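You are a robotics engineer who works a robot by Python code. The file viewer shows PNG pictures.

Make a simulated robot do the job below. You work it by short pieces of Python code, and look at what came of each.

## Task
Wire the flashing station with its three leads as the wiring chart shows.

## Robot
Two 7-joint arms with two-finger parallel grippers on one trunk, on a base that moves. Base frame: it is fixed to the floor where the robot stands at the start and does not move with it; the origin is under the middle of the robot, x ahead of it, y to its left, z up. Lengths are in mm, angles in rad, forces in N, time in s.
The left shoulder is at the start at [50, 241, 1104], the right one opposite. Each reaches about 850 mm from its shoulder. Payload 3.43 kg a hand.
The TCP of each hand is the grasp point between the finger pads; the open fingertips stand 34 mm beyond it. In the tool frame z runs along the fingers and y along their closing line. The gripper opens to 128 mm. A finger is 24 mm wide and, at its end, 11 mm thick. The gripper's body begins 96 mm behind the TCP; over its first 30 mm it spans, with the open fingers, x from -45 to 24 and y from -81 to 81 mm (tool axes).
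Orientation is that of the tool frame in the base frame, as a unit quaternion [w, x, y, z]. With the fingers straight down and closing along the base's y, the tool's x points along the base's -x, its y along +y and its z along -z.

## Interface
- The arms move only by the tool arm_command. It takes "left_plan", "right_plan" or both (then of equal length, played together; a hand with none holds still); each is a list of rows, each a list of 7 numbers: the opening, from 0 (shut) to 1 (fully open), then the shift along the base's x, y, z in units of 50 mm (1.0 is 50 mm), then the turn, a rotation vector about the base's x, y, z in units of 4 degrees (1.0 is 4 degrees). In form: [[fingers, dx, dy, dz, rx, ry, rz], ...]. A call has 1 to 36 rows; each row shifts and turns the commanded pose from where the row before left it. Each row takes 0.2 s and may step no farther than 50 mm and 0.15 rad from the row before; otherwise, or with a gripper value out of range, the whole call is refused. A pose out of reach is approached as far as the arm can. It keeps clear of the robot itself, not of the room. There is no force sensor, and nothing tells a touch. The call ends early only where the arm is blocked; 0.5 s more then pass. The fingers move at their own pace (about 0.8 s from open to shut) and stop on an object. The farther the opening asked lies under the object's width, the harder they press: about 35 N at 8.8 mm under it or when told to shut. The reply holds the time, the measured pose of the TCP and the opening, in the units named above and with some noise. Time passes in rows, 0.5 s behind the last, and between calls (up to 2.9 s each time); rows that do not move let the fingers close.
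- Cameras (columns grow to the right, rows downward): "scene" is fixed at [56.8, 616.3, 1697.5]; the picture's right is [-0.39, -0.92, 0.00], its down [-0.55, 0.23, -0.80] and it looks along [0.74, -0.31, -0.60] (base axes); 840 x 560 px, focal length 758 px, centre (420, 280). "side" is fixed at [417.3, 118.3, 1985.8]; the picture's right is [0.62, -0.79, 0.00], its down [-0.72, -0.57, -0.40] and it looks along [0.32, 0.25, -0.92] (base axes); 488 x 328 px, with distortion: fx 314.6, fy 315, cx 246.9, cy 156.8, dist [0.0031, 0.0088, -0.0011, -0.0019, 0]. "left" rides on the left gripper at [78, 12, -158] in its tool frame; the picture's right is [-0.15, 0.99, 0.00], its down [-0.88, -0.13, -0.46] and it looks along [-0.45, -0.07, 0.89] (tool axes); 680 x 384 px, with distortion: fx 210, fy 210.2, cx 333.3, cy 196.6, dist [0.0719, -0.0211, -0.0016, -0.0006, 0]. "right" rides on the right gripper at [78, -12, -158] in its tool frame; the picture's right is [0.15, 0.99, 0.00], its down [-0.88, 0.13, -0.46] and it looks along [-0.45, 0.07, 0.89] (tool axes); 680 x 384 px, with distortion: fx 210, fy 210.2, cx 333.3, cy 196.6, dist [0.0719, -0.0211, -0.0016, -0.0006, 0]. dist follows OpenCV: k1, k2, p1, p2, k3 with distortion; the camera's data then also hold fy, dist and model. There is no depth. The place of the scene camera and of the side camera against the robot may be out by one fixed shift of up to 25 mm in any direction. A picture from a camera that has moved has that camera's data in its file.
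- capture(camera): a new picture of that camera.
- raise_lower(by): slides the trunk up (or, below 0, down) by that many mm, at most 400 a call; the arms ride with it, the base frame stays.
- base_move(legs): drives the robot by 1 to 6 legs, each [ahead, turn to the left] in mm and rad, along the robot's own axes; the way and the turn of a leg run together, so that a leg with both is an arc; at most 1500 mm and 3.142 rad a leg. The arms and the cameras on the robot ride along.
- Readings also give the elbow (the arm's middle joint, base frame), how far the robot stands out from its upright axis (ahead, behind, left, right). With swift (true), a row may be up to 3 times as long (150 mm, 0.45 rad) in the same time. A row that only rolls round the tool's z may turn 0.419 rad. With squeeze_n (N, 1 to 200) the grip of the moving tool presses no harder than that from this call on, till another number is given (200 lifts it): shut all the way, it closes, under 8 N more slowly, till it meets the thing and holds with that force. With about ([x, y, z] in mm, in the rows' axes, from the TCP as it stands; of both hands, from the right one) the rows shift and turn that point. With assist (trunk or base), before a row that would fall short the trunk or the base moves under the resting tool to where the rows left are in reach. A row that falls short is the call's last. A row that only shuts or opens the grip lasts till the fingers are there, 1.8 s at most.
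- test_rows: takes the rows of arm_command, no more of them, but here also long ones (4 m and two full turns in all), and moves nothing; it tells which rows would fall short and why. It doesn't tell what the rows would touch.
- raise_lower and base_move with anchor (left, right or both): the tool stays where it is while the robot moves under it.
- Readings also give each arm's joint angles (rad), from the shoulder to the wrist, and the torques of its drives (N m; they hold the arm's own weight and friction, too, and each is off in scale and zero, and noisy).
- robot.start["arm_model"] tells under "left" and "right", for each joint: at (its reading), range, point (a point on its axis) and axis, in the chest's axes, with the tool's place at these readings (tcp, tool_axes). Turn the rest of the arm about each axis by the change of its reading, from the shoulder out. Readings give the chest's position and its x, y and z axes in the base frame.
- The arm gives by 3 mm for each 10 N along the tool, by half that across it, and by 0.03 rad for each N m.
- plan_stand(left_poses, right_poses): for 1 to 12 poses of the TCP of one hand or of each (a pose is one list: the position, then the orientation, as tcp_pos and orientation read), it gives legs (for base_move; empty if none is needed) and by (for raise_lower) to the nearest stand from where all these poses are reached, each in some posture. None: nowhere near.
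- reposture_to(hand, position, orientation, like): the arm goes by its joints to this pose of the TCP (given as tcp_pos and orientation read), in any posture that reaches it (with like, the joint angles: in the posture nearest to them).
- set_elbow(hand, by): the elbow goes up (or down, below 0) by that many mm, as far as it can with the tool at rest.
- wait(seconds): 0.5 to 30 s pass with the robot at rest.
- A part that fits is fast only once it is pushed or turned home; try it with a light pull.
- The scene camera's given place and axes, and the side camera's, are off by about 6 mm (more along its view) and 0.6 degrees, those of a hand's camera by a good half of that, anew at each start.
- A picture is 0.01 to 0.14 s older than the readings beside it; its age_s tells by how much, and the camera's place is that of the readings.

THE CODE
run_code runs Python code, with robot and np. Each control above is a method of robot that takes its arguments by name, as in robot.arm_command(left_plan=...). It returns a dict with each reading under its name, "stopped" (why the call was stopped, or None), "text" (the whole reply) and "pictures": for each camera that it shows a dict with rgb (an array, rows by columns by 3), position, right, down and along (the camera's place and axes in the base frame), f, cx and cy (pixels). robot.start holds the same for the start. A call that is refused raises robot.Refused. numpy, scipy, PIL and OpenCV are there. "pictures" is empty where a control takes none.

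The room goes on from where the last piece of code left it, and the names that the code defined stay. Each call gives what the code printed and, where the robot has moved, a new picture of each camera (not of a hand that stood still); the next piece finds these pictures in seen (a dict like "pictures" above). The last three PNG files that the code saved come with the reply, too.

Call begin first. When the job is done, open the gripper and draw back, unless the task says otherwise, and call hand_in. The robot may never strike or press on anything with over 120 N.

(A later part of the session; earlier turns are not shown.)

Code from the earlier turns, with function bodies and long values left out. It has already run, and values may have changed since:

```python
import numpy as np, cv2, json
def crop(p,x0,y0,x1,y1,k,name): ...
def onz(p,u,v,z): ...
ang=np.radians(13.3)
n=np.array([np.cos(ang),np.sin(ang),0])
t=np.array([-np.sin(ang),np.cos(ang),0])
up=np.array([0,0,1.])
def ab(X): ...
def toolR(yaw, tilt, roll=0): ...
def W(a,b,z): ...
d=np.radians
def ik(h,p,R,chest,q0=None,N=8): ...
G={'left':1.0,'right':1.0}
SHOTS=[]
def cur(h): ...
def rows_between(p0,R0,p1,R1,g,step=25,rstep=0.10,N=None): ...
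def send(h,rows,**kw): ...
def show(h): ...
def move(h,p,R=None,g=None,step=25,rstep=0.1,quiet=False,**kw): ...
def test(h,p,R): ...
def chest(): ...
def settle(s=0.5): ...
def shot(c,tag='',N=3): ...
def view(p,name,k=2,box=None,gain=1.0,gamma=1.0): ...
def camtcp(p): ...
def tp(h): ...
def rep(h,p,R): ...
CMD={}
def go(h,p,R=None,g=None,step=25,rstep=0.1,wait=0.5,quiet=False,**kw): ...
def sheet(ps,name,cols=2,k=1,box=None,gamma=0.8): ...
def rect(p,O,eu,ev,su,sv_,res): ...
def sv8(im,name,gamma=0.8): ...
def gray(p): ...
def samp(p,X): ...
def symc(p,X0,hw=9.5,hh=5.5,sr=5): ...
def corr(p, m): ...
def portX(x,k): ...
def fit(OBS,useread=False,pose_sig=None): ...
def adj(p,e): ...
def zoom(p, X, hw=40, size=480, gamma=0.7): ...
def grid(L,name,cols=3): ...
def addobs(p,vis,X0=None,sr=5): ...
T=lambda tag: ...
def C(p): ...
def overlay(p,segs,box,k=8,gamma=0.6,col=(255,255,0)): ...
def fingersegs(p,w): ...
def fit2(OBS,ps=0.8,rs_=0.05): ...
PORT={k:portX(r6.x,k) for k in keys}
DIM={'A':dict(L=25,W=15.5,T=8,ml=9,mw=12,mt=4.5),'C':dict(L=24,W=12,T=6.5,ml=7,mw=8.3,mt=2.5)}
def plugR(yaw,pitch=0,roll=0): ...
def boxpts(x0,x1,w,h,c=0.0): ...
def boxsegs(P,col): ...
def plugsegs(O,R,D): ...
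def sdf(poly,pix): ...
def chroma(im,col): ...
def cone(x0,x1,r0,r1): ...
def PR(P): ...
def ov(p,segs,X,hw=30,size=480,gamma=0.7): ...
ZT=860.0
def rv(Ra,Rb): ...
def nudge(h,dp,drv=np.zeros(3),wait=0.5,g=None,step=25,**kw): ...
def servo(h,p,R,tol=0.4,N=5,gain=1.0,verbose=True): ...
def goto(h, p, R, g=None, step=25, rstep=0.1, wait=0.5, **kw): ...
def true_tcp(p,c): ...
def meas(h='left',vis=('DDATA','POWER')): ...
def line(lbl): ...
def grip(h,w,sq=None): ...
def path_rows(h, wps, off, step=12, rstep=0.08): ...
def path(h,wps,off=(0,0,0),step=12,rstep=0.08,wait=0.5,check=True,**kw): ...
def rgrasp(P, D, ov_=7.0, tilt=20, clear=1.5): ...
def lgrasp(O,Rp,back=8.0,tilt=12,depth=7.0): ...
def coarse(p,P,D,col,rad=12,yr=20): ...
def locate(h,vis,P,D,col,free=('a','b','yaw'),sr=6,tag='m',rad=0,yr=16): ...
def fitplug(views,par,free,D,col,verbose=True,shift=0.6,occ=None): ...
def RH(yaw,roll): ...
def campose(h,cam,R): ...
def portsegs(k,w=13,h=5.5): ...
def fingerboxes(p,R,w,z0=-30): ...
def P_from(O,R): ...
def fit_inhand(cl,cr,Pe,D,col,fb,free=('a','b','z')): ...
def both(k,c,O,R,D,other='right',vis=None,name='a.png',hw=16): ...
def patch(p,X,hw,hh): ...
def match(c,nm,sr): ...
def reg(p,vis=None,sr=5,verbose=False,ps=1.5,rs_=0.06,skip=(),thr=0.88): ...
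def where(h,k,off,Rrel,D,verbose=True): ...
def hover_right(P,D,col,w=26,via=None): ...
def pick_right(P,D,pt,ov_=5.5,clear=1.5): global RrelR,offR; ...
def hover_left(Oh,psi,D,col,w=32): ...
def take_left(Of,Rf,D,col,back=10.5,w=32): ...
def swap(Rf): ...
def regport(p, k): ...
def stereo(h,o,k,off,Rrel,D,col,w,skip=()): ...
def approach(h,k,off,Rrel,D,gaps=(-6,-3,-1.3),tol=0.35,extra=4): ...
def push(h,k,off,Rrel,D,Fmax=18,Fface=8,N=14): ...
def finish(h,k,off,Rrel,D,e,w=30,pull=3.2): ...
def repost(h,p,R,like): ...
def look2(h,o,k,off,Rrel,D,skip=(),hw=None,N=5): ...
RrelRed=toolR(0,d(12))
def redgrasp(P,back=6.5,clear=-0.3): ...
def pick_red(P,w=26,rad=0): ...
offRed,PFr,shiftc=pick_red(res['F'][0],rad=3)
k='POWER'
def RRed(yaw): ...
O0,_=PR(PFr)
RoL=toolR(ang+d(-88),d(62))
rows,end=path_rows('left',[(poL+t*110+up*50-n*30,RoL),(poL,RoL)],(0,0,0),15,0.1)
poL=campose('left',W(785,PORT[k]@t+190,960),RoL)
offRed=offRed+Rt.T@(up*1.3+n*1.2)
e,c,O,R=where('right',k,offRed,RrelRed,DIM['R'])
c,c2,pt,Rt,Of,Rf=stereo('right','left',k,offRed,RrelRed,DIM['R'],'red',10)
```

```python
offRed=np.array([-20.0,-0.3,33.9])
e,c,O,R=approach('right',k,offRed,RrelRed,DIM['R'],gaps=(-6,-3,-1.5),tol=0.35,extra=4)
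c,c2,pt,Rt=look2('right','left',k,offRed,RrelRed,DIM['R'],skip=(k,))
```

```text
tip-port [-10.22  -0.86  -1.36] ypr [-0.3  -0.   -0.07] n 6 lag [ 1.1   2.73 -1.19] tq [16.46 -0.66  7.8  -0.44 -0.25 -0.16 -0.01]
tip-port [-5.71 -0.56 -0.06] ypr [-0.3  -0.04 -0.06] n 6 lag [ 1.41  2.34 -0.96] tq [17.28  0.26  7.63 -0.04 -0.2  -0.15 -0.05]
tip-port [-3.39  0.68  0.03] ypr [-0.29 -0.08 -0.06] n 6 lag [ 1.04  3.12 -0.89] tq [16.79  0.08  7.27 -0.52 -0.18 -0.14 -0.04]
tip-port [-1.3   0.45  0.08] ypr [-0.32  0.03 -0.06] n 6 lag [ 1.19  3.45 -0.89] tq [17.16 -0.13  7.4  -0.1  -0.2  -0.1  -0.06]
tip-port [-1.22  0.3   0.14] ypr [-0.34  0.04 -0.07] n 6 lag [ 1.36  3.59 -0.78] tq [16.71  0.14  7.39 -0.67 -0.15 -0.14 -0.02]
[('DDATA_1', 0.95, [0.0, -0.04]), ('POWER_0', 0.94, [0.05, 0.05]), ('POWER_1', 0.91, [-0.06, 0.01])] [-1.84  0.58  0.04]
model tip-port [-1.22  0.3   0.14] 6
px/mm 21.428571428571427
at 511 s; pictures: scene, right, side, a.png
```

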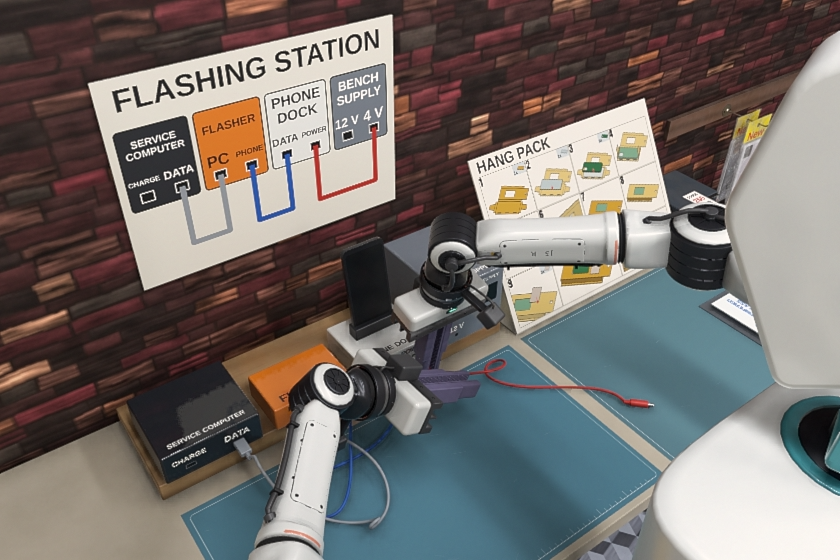

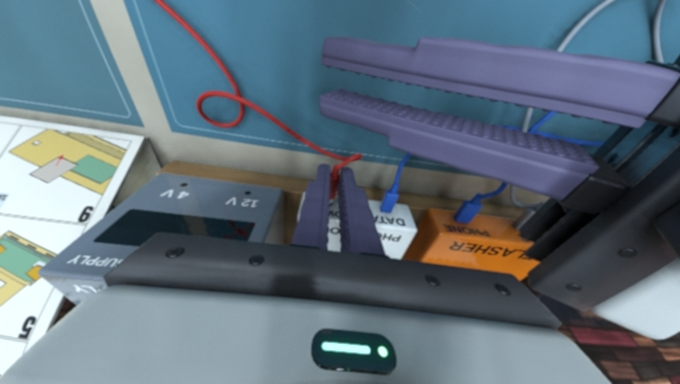

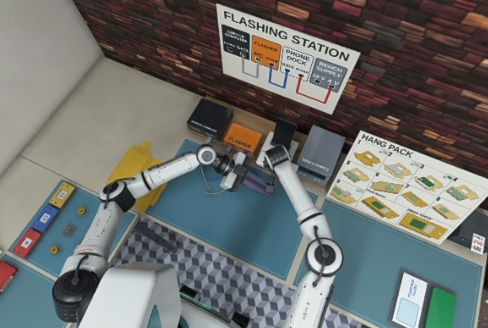

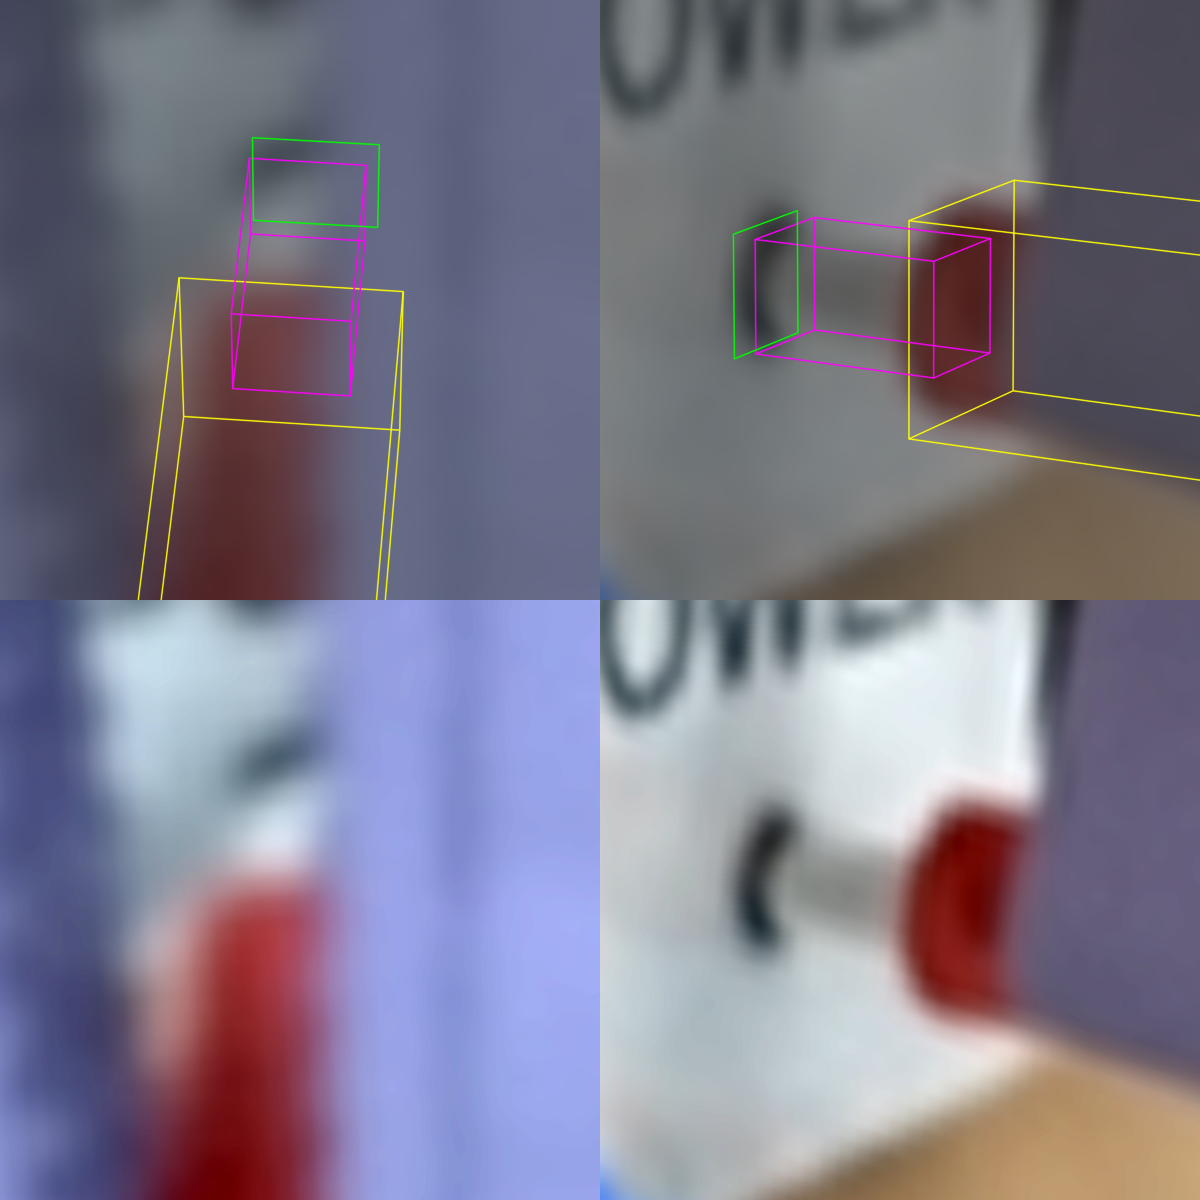

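```python
ok,e,c,O,R=push('right',k,offRed,RrelRed,DIM['R']);print(ok)
if ok:
    finish('right',k,offRed,RrelRed,DIM['R'],e,w=24)
    pl=shot('right','m',4);cl=reg(pl,skip=(k,));b=reg(shot('left','m',4),skip=(k,))
    grid([zoom(x,PORT[k]-n*12,28,600,gamma=0.65) for x in(cl,b)],'a.png',2)
else: look2('right','left',k,offRed,RrelRed,DIM['R'],skip=(k,))
```

```text
tip-port [0.3  0.27 0.39] ypr [-0.33  0.04 -0.09] n 6 lag [ 0.88  3.57 -0.53] tq [16.15 -0.25  6.82 -0.98 -0.2  -0.4  -0.08]
     F~1.0
tip-port [2.1  0.23 0.33] ypr [-0.32 -0.09 -0.03] n 7 lag [ 0.75  3.49 -0.51] tq [16.65  0.36  6.17 -1.14 -0.62 -0.61 -0.07]
     F~2.5
tip-port [2.18 0.25 0.45] ypr [-0.3  -0.18 -0.03] n 6 lag [-1.13  3.49 -0.33] tq [17.15  0.19  6.19 -1.75 -0.75 -0.81 -0.01]
     F~3.3
tip-port [3.35 0.21 0.42] ypr [-0.27 -0.49 -0.06] n 6 lag [-1.8   3.45 -0.17] tq [18.06  0.79  6.73 -2.18 -1.03 -1.03 -0.09]
     F~4.6
tip-port [3.75 0.27 0.52] ypr [-0.43 -0.66 -0.23] n 6 lag [-3.31  3.7   0.04] tq [18.67  0.24  7.23 -1.88 -1.05 -1.61 -0.08]
     F~6.4
tip-port [4.87 0.24 0.44] ypr [-0.41 -0.88 -0.24] n 6 lag [-4.08  3.66  0.09] tq [19.21  0.62  6.89 -2.62 -1.44 -2.11 -0.1 ]
     F~8.7
tip-port [7.16 0.24 0.45] ypr [-0.36 -0.5  -0.23] n 6 lag [-3.98  3.62 -0.14] tq [17.89  0.38  6.68 -2.35 -1.06 -1.6  -0.07]
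     F~6.4
tip-port [8.92 0.16 0.35] ypr [-0.32 -0.77 -0.13] n 6 lag [-4.09  3.47 -0.06] tq [19.02  0.89  6.41 -2.62 -1.33 -1.79 -0.06]
     F~7.5
tip-port [8.92 0.21 0.3 ] ypr [-0.41 -1.22 -0.36] n 6 lag [-5.85  3.69  0.16] tq [20.3   0.53  6.88 -3.44 -1.75 -3.05 -0.13]
     F~12.3
tip-port [9.   0.25 0.19] ypr [-0.55 -1.44 -0.5 ] n 6 lag [-7.65  3.88  0.19] tq [21.11  0.69  7.18 -3.58 -2.02 -4.03 -0.15]
     F~16.0
True
tip-port [9.   0.25 0.19] ypr [-0.55 -1.44 -0.5 ] n 6 lag [-7.65  3.88  0.19] tq [21.11  0.69  7.18 -3.58 -2.02 -4.03 -0.15]
tip-port [8.97 0.21 0.33] ypr [-0.21  0.15  0.  ] n 6 lag [ 2.35  3.39 -0.66] tq [16.35 -1.44  7.36  0.39  0.34  0.03 -0.06]
pulled out by 0.03
tip-port [8.93 0.26 0.35] ypr [-0.2  -0.65 -0.15] n 6 lag [-4.13  3.5  -0.14] tq [17.94 -0.4   6.87 -1.72 -0.89 -1.9  -0.11]
tip-port [8.92 0.23 0.38] ypr [-0.16 -0.22 -0.1 ] n 6 lag [-0.73  3.43 -0.38] tq [17.39 -1.37  7.55 -0.48 -0.09 -0.71 -0.1 ]
right width 24.7
at 531 s; pictures: scene, right, side, a.png
```

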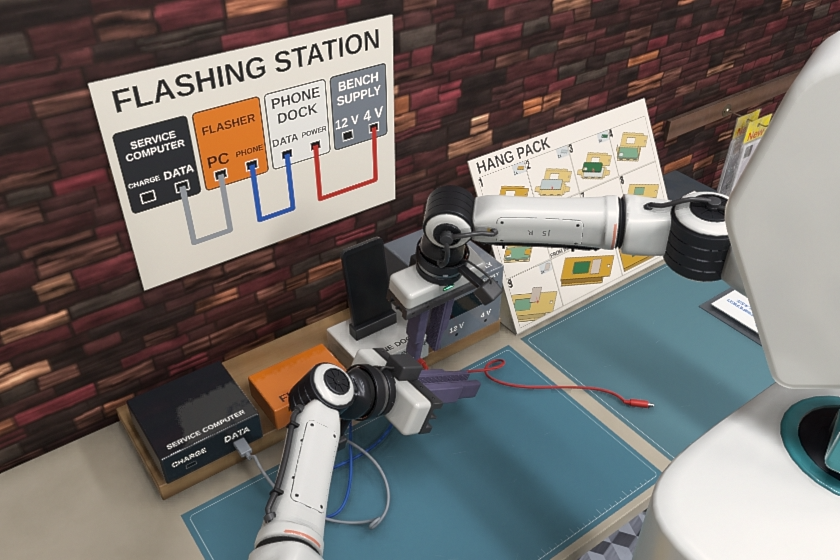

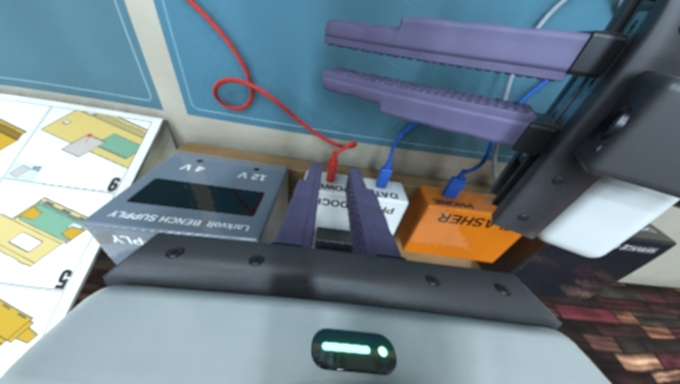

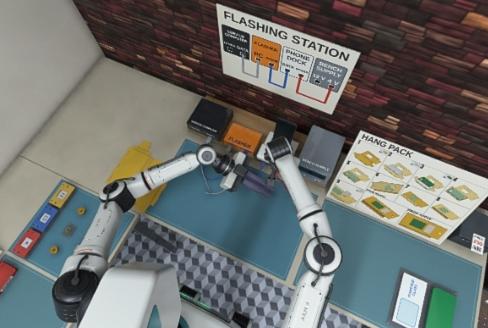

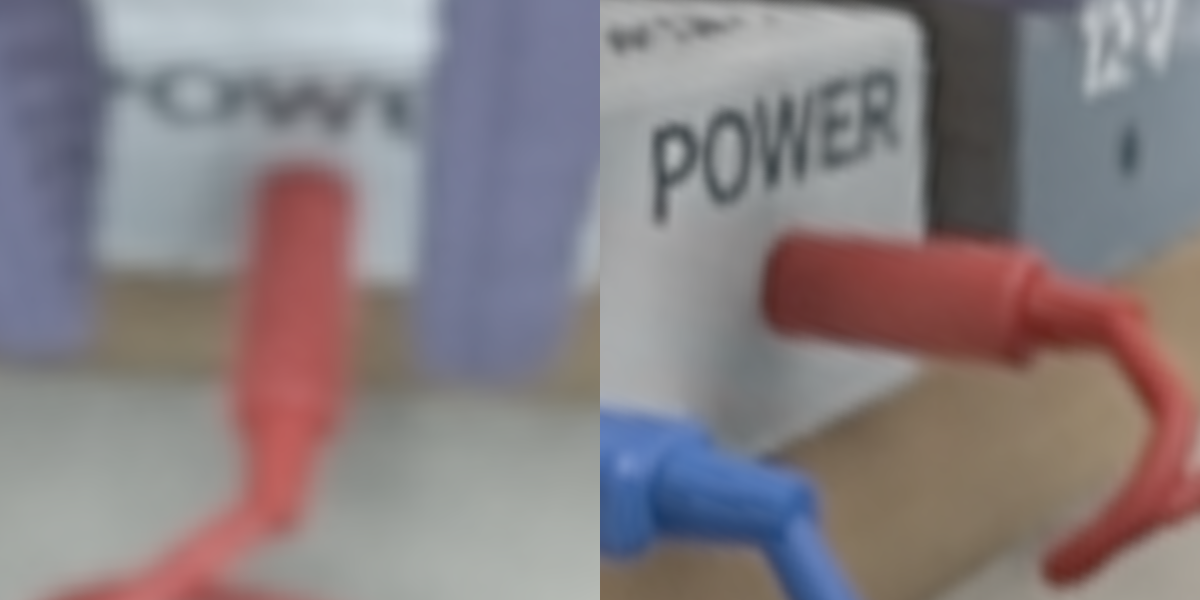

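```python
_,c,pt,Rt=locate('right',1,None,None,None);CMD['right']=(pt,Rt)
pl_,Rl_=CMD['left'];path('left',[(pl_+t*110+up*60-n*40,RoL)],step=20)
pr,Rr_=CMD['right']
path('right',[(pr-n*50+up*25,Rr_),(W(760,-60,990),toolR(ang+d(-60),d(12)))],step=20,rstep=0.1)
G['right']=45/128
path('right',[(W(650,-160,945),toolR(ang+d(-135),d(12)))],step=20,rstep=0.1)
p=shot('right','red',4);c=reg(p);view(c,'b.png',2)
```

```text
reg 6 [-0.75 -0.45 -1.11] true-cmd [ 0.09  5.07 -0.11] [-0.06  0.28 -0.14]
left read err [-0.65  1.61 -0.49] [0.02 0.15 0.26] w 12.7 q [ 0.99  0.81 -0.99  1.6   2.09 -1.07 -1.08]
right read err [ 0.88 -2.72  1.1 ] [-0.31 -0.24  0.12] w 24.7 q [ 1.74  0.53 -1.75  1.58 -1.62  1.58 -1.06]
right read err [ 1.31 -1.98  0.5 ] [-0.14  0.02  0.1 ] w 44.5 q [ 1.68  0.91 -1.8   1.86 -1.51  1.62  0.16]
at 541 s; pictures: scene, right, left, side, b.png
```

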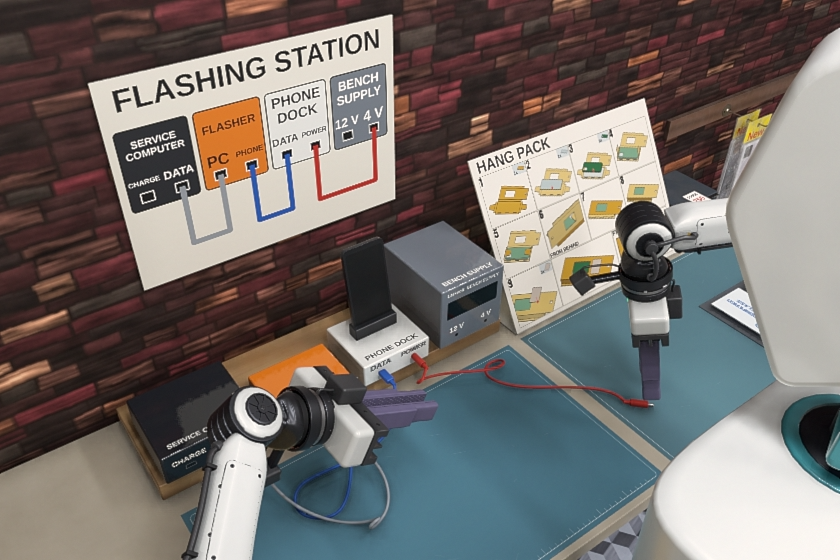

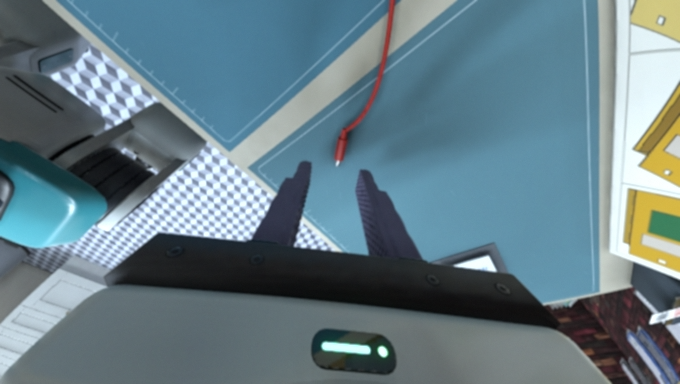

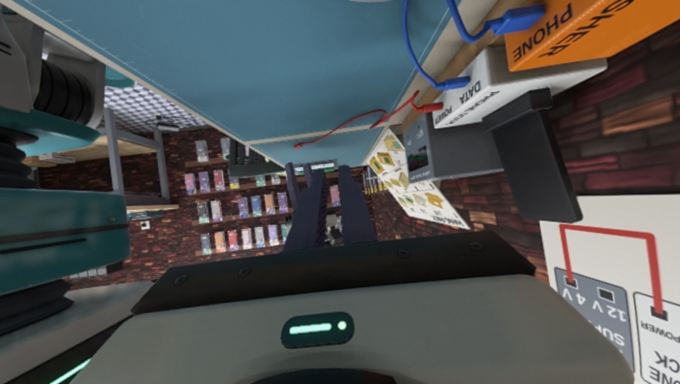

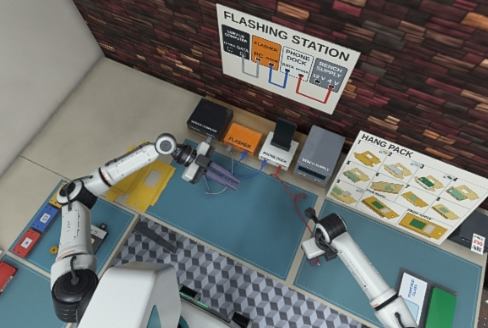

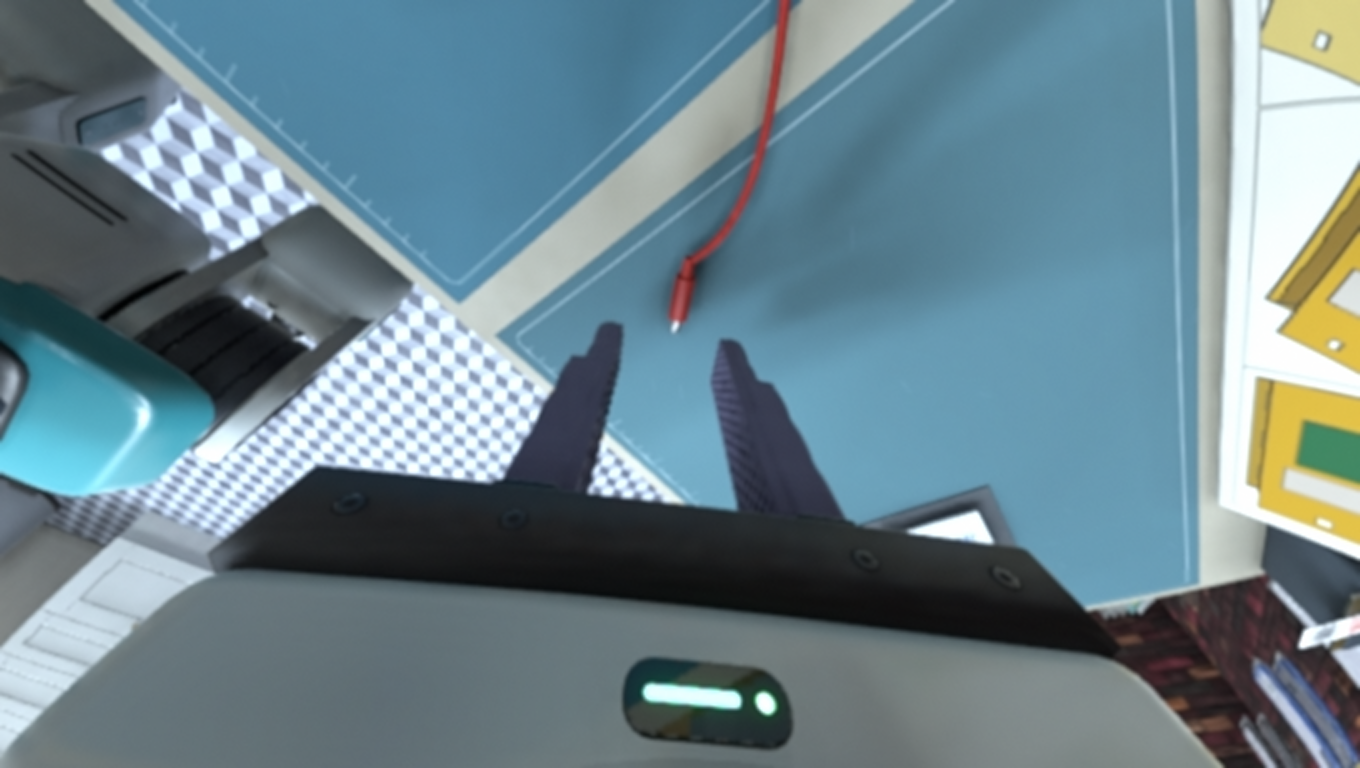

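```python
o=ab(onz(c,338.5,159,ZT+5.3));PNr=coarse(c,dict(a=o[0],b=o[1],z=ZT+5.3,yaw=-140,pitch=0,roll=0),DIM['R'],'red',4,16)
PNr,_=fitplug([c],PNr,['a','b','yaw'],DIM['R'],'red',shift=0.01)
offRed0,PNr,shiftc=pick_red(PNr,w=24,rad=2);print(offRed0)
```

```text
{'a': 647.49, 'b': -172.94, 'yaw': -137.21} rms 0.277 [0. 0.]
right read err [ 0.96 -1.92 -0.35] [-0.08  0.18 -0.08] w 23.5 q [ 1.61  0.85 -1.81  1.76 -1.55  1.56  0.17]
true-cmd [ 0.54 -2.54 -0.16] 0
{'a': 645.33, 'b': -174.84, 'yaw': -136.46} rms 0.315 [-0.  0.]
right read err [0.3  0.34 0.85] [ 0.02 -0.11 -0.04] w 23.5 q [ 1.57  0.85 -1.83  1.77 -1.58  1.53  0.17]
[12.43, -0.04, 9.02, 0.11, -0.02, 0.14, -0.01]
right width 9.7
right width 9.5
[-18.5    0.    34.71]
at 548 s; pictures: scene, right, side, a.png
```

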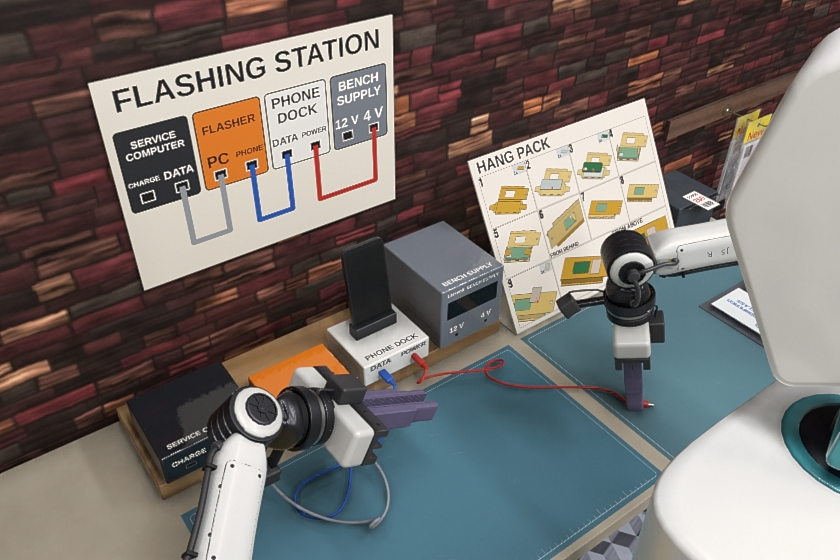

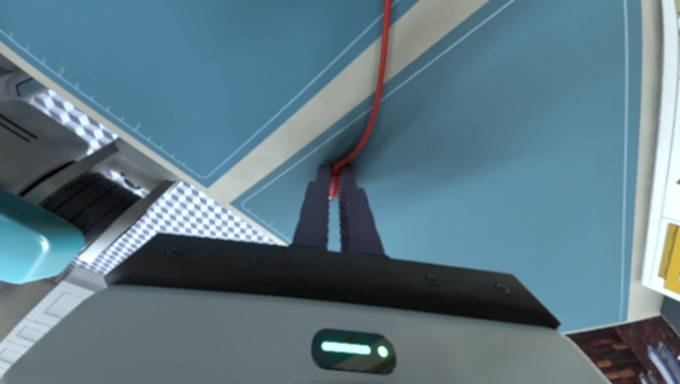

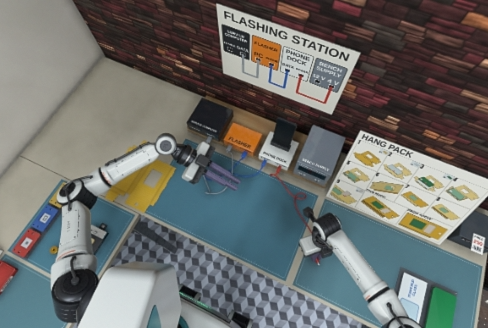

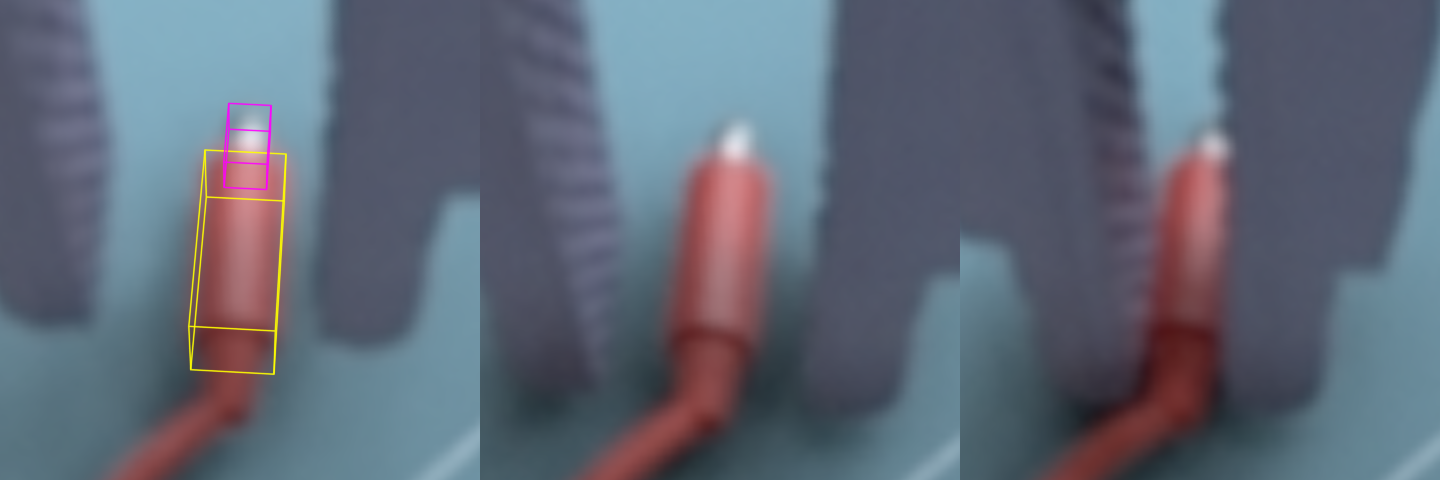

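```python
k='4V';offRed=np.array([-17.8,-0.4,33.7])
O0,_=PR(PNr)
path('right',[(O0+up*35,RRed(PNr['yaw'])),(W(660,-130,925),RRed(-80)),(W(700,-80,930),RRed(-20))],off=offRed,step=15,rstep=0.1)
path('right',[(W(780,-67,930),RRed(0)),(PORT[k]-n*34+up*2,RRed(0))],off=offRed,step=12,rstep=0.1)
poL=campose('left',W(785,PORT[k]@t+190,960),RoL)
rows,end=path_rows('left',[(poL+t*100+up*40-n*20,RoL),(poL,RoL)],(0,0,0),15,0.1);print(len(rows),robot.test_rows(left_plan=rows)['text'])
sc2=robot.capture(camera='scene')['pictures']['scene'];crop(sc2,380,290,620,450,4,'b.png')
```

```text
right read err [0.78 0.82 2.64] [ 0.05  0.04 -0.33] w 9.5 q [ 1.75  0.79 -1.81  2.06 -1.72  1.42 -1.49]
right read err [-0.6   1.45  0.5 ] [-0.33 -0.29  0.05] w 9.5 q [ 1.63  0.52 -1.78  1.31 -1.64  1.27 -2.32]
19 every row is in reach
at 558 s; pictures: scene, right, side, b.png
```

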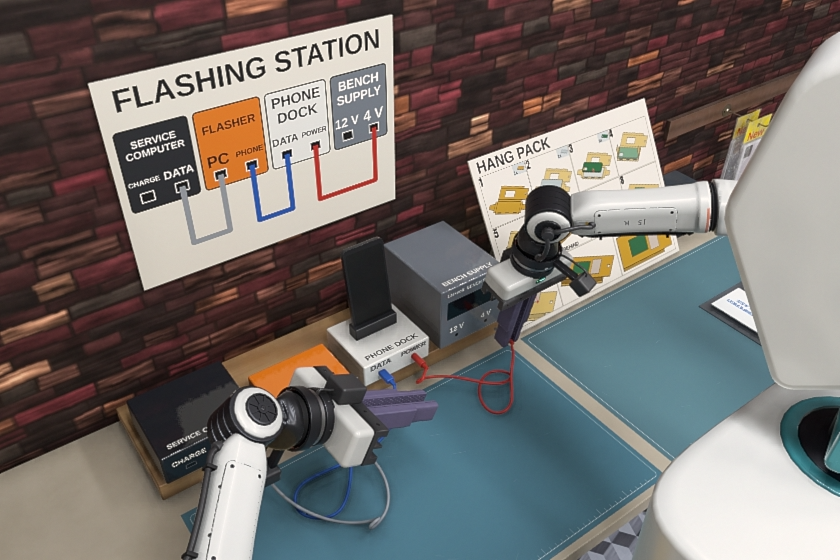

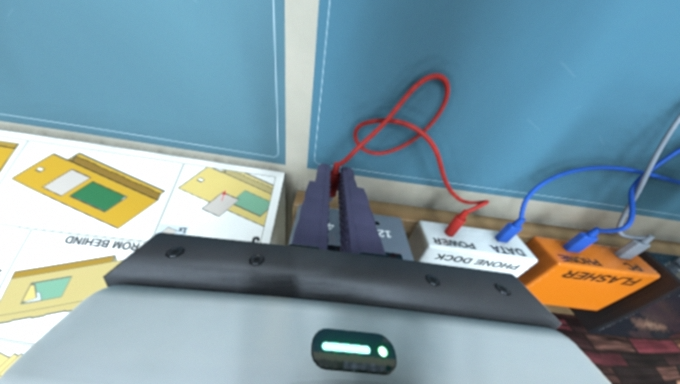

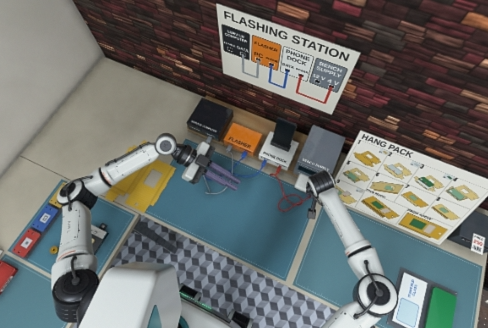

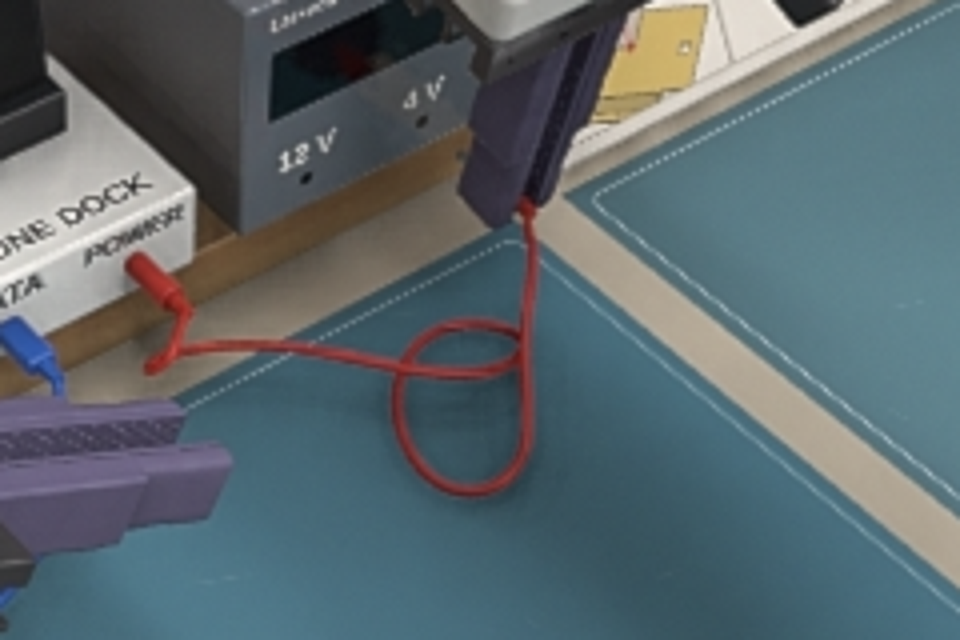

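```python
e,c,O,R=where('right',k,offRed,RrelRed,DIM['R'])
nudge('right',n*(-12-e[0])-t*e[1]-up*e[2],step=5)
path('left',[(poL+t*100+up*40-n*20,RoL),(poL,RoL)],step=15,rstep=0.1)
c,c2,pt,Rt,Of,Rf=stereo('right','left',k,offRed,RrelRed,DIM['R'],'red',10)
_=reg(SHOTS[-2],sr=4,ps=2,verbose=True)
```

```text
tip-port [-24.56   2.76   1.55] ypr [ 0.2   0.13 -0.26] n 6 lag [-0.13  2.77 -0.53] tq [15.89  0.    8.95 -0.39 -0.14 -0.17 -0.01]
left read err [-0.83  1.31 -0.09] [0.02 0.15 0.26] w 12.7 q [ 1.08  0.11 -1.18  1.09  1.82 -0.83 -0.99]
[('12V_0', 0.91, [-0.22, 0.07]), ('12V', 0.94, [0.1, -0.82]), ('4V_0', 0.93, [0.0, 0.32]), ('4V', 0.94, [0.05, -0.18])] [-0.46  0.25 -0.76]
model tip-port [-13.55  -1.81   1.41] 4
{'a': 879.81, 'b': -68.48, 'z': 906.28} rms 0.311 [-0. -0.  0.  0.]
fit tip-port [-12.26  -1.63  -0.29] off [-18.71  -0.22  35.63] was [-17.8  -0.4  33.7]
[('POWER_0', 0.94, [0.06, 0.15]), ('POWER_1', 0.96, [-0.12, -0.03]), ('12V', 0.98, [0.32, 0.03]), ('4V', 0.91, [-0.09, -0.3])] [-2.03 -1.55  1.1 ]
at 564 s; pictures: scene, right, left, side, a.png
```

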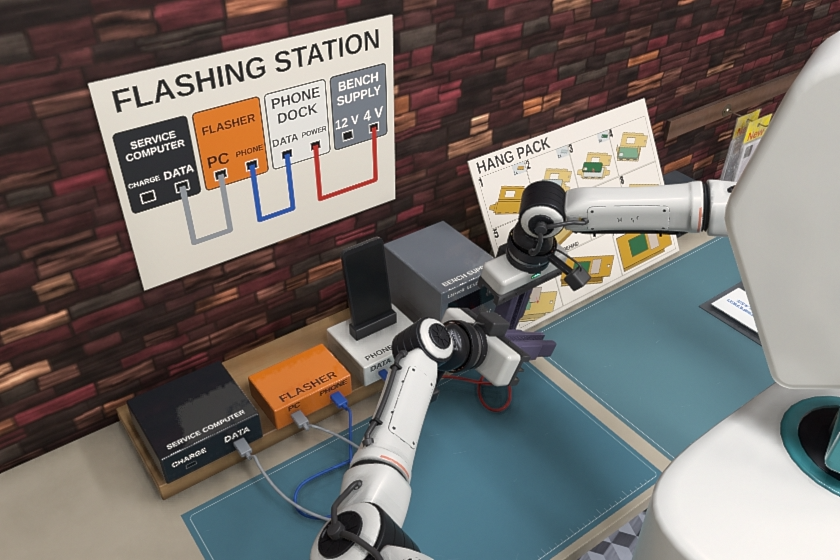

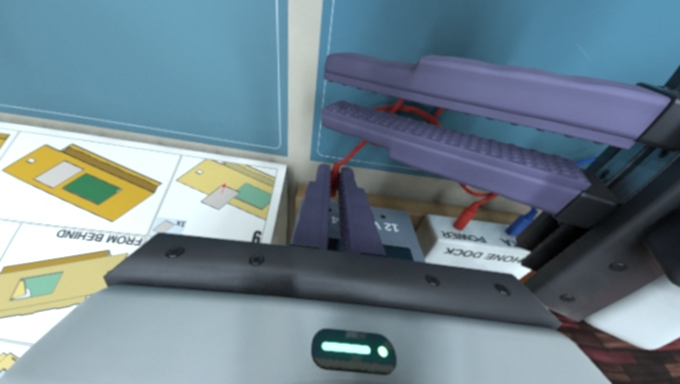

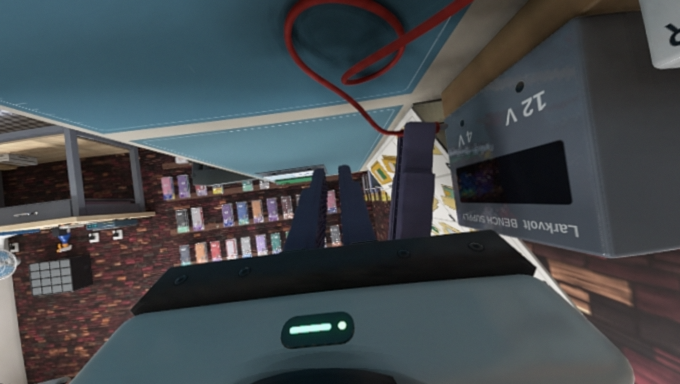

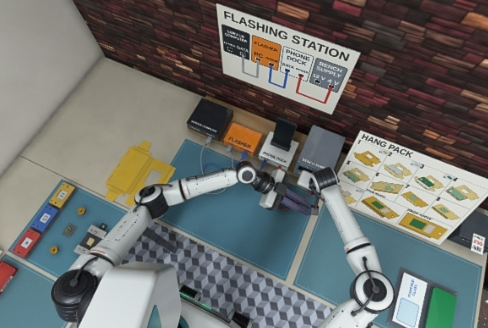

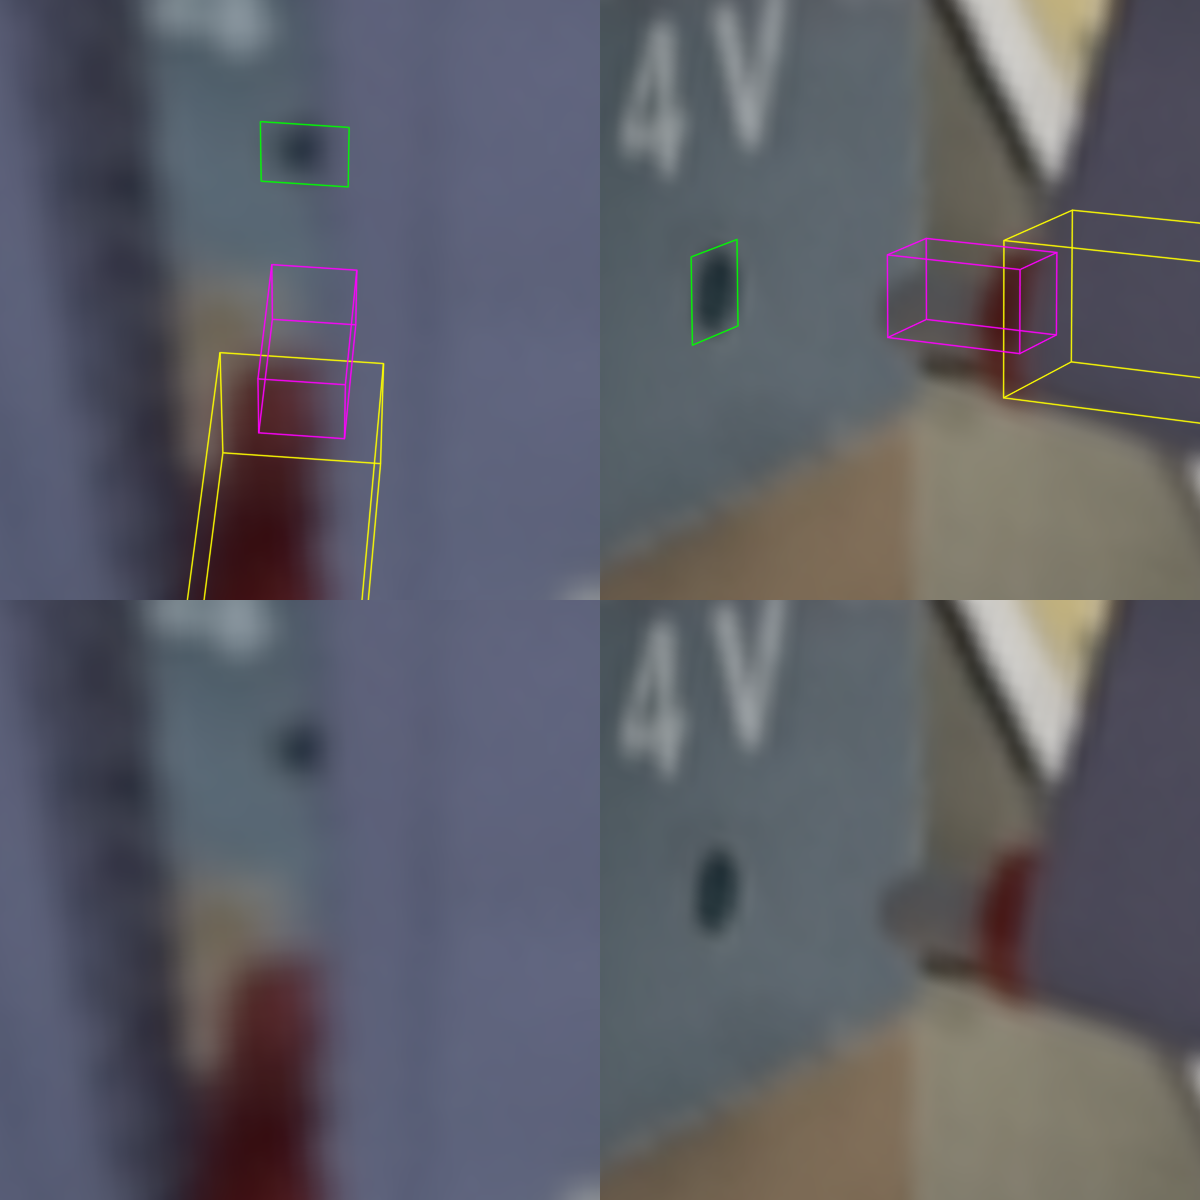

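```python
import io,contextlib
def stq(skip):
    with contextlib.redirect_stdout(io.StringIO()): out=stereo('right','left',k,offRed,RrelRed,DIM['R'],'red',10,skip=skip)
    c,c2,pt,Rt,Of,Rf=out;e=ab(Of+Rf[:,0]*DIM['R']['ml']-PORT[k]);print('stereo tip-port',e,'off',Rt.T@(Of-pt),c['nob'],c2['nob']);return e,out
offRed=np.array([-18.6,-0.3,35.2])
e,out=stq((k,))
for g_ in(-7,-3.5,-1.6):
    nudge('right',n*(g_-e[0])-t*e[1]*0.8-up*e[2]*0.8,step=2);e,out=stq((k,))
for i in range(3):
    if max(abs(e[1]),abs(e[2]))<0.4: break
    nudge('right',n*(-1.5-e[0])*0.5-t*e[1]*0.6-up*e[2]*0.6,step=2);e,out=stq((k,))
c,c2,pt,Rt,Of,Rf=out;offRed=Rt.T@(Of-pt)
c,c2,pt,Rt=look2('right','left',k,offRed,RrelRed,DIM['R'],skip=(k,))
```

```text
stereo tip-port [-12.11  -0.88  -0.57] off [-18.1   -0.21  35.01] 3 3
stereo tip-port [-9.02 -0.13  0.39] off [-18.03  -0.19  34.57] 3 3
stereo tip-port [-1.87  0.66 -0.4 ] off [-18.44  -0.21  35.31] 5 2
stereo tip-port [-2.22  0.33 -0.23] off [-18.2   -0.2   35.33] 5 3
[('12V_0', 0.91, [-0.25, -0.01]), ('12V', 0.94, [0.09, -0.87]), ('4V_0', 0.9, [0.07, 0.15])] [-0.71  0.6  -0.66]
model tip-port [-2.21  0.35 -0.25] 5
px/mm 21.428571428571427
at 567 s; pictures: scene, right, side, a.png
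```

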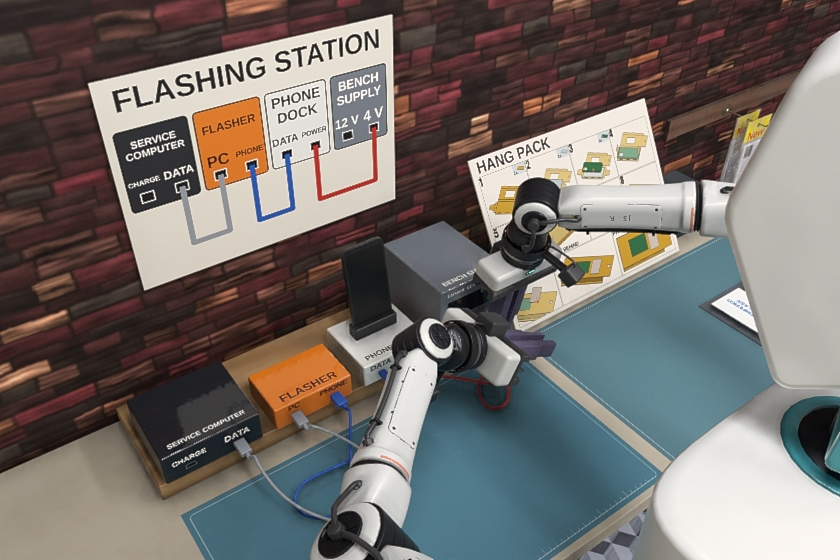

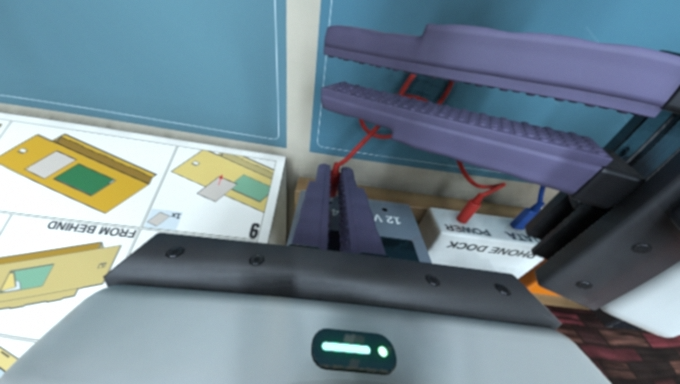

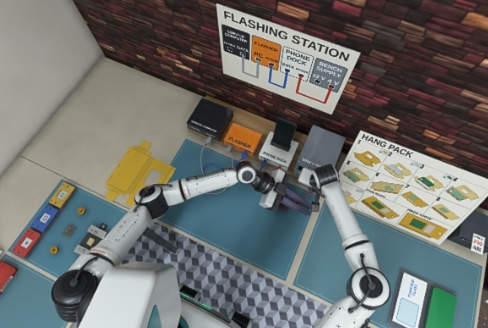

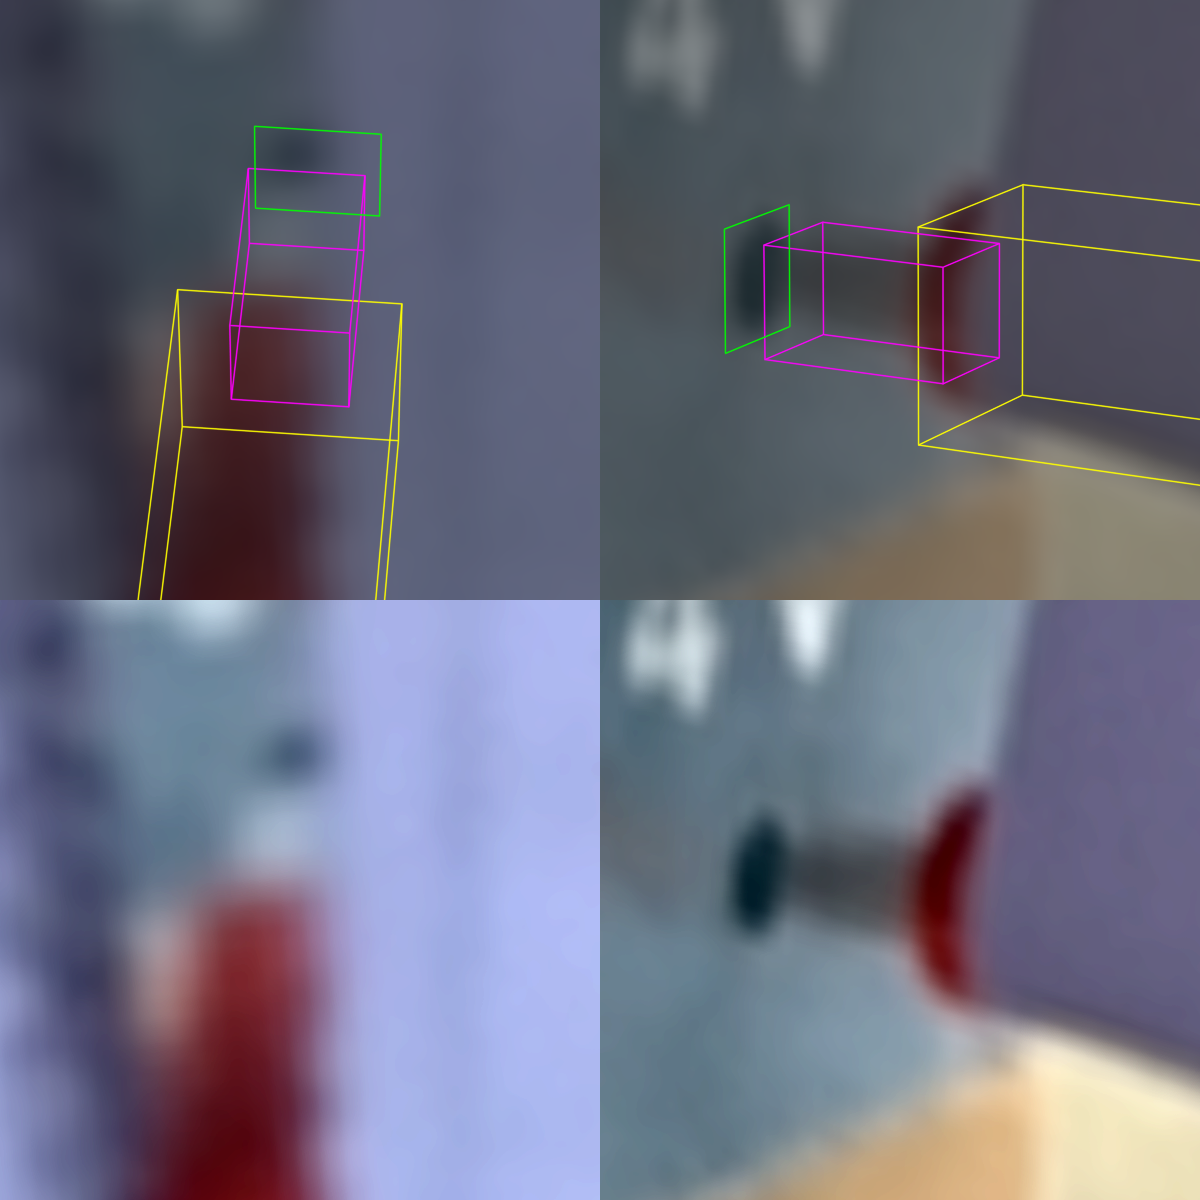

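```python
offRed=offRed+Rt.T@(up*0.7)
nudge('right',n*0.8-up*0.4-t*0.1,step=1);e,c,O,R=where('right',k,offRed,RrelRed,DIM['R'])
ok,e,c,O,R=push('right',k,offRed,RrelRed,DIM['R']);print(ok)
if ok:
    finish('right',k,offRed,RrelRed,DIM['R'],e,w=19)
    pl=shot('right','m',4);cl=reg(pl,skip=(k,));b=reg(shot('left','m',4),skip=(k,))
    grid([zoom(x,PORT[k]-n*12,28,600,gamma=0.65) for x in(cl,b)],'a.png',2)
else: look2('right','left',k,offRed,RrelRed,DIM['R'],skip=(k,))
```

```text
tip-port [-1.54 -0.17  0.36] ypr [ 0.03 -0.21 -0.02] n 5 lag [-1.92  2.21  0.78] tq [16.57 -0.53  8.4  -0.78 -0.13 -0.18 -0.06]
tip-port [ 0.37 -0.14 -0.17] ypr [ 0.1  -0.49  0.07] n 5 lag [-1.85  2.15  0.43] tq [18.41 -0.21  9.54 -1.58 -0.47 -0.33  0.  ]
     F~1.4
tip-port [ 1.27 -0.17 -0.13] ypr [-0.01 -0.32 -0.03] n 5 lag [-3.05  2.25  0.36] tq [17.42 -0.16  8.99 -1.14 -0.32 -0.51 -0.07]
     F~1.4
tip-port [ 3.2  -0.   -0.27] ypr [-0.05 -0.5  -0.08] n 5 lag [-3.02  2.46  0.33] tq [17.91 -0.48  9.06 -1.81 -0.64 -1.14 -0.08]
     F~4.0
tip-port [ 4.02 -0.03 -0.36] ypr [-0.04 -0.77 -0.02] n 5 lag [-4.06  2.4   0.4 ] tq [19.   -0.79  9.69 -1.93 -0.8  -1.33 -0.12]
     F~4.9
tip-port [ 4.42 -0.22  0.08] ypr [-0.01 -0.99 -0.11] n 5 lag [-5.54  2.24  0.97] tq [19.46 -0.49 10.01 -2.1  -1.03 -1.53 -0.04]
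     F~6.0
tip-port [ 5.5  -0.06 -0.21] ypr [-0.04 -1.17 -0.24] n 4 lag [-6.37  2.48  0.79] tq [19.67 -0.53 10.58 -2.38 -1.11 -2.19 -0.08]
     F~8.3
tip-port [ 6.06  0.09 -0.32] ypr [-0.01 -1.22 -0.14] n 5 lag [-7.78  2.56  0.72] tq [20.49 -0.38 10.18 -2.63 -1.35 -2.42 -0.09]
     F~9.4
tip-port [ 9.81  0.06 -0.59] ypr [ 0.06 -0.91  0.02] n 5 lag [-6.19  2.4   0.25] tq [18.91 -0.35  9.3  -1.92 -1.05 -1.74 -0.06]
     F~6.7
tip-port [ 9.98  0.1  -0.51] ypr [ 0.01 -1.26 -0.15] n 4 lag [-7.84  2.57  0.54] tq [19.72 -0.05 10.15 -3.14 -1.45 -2.59 -0.07]
     F~10.2
tip-port [10.05  0.09 -0.63] ypr [-0.04 -1.49 -0.31] n 4 lag [-9.64  2.66  0.55] tq [20.9  -0.58 11.07 -3.68 -1.86 -3.66 -0.1 ]
     F~14.4
True
tip-port [ 9.88 -0.06 -0.45] ypr [-0.07 -1.49 -0.28] n 5 lag [-9.82  2.52  0.74] tq [20.9  -0.58 11.07 -3.68 -1.86 -3.66 -0.1 ]
tip-port [ 9.24 -0.07 -0.18] ypr [-0.25  0.46 -0.17] n 4 lag [ 1.53  2.56 -0.16] tq [16.83 -1.29  9.26  1.95  1.09  0.8  -0.06]
pulled out by 0.64
tip-port [ 9.43  0.07 -0.51] ypr [-0.19 -0.35 -0.2 ] n 4 lag [-3.89  2.68 -0.  ] tq [18.95 -1.37 10.43 -0.55 -0.15 -1.14 -0.06]
tip-port [ 8.92 -0.28  0.09] ypr [-0.34  0.05 -0.26] n 5 lag [-1.22  2.45  0.36] tq [16.52 -2.07  9.75  0.83  0.47 -0.46 -0.13]
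right width 18.7
at 589 s; pictures: scene, right, side, a.png
```

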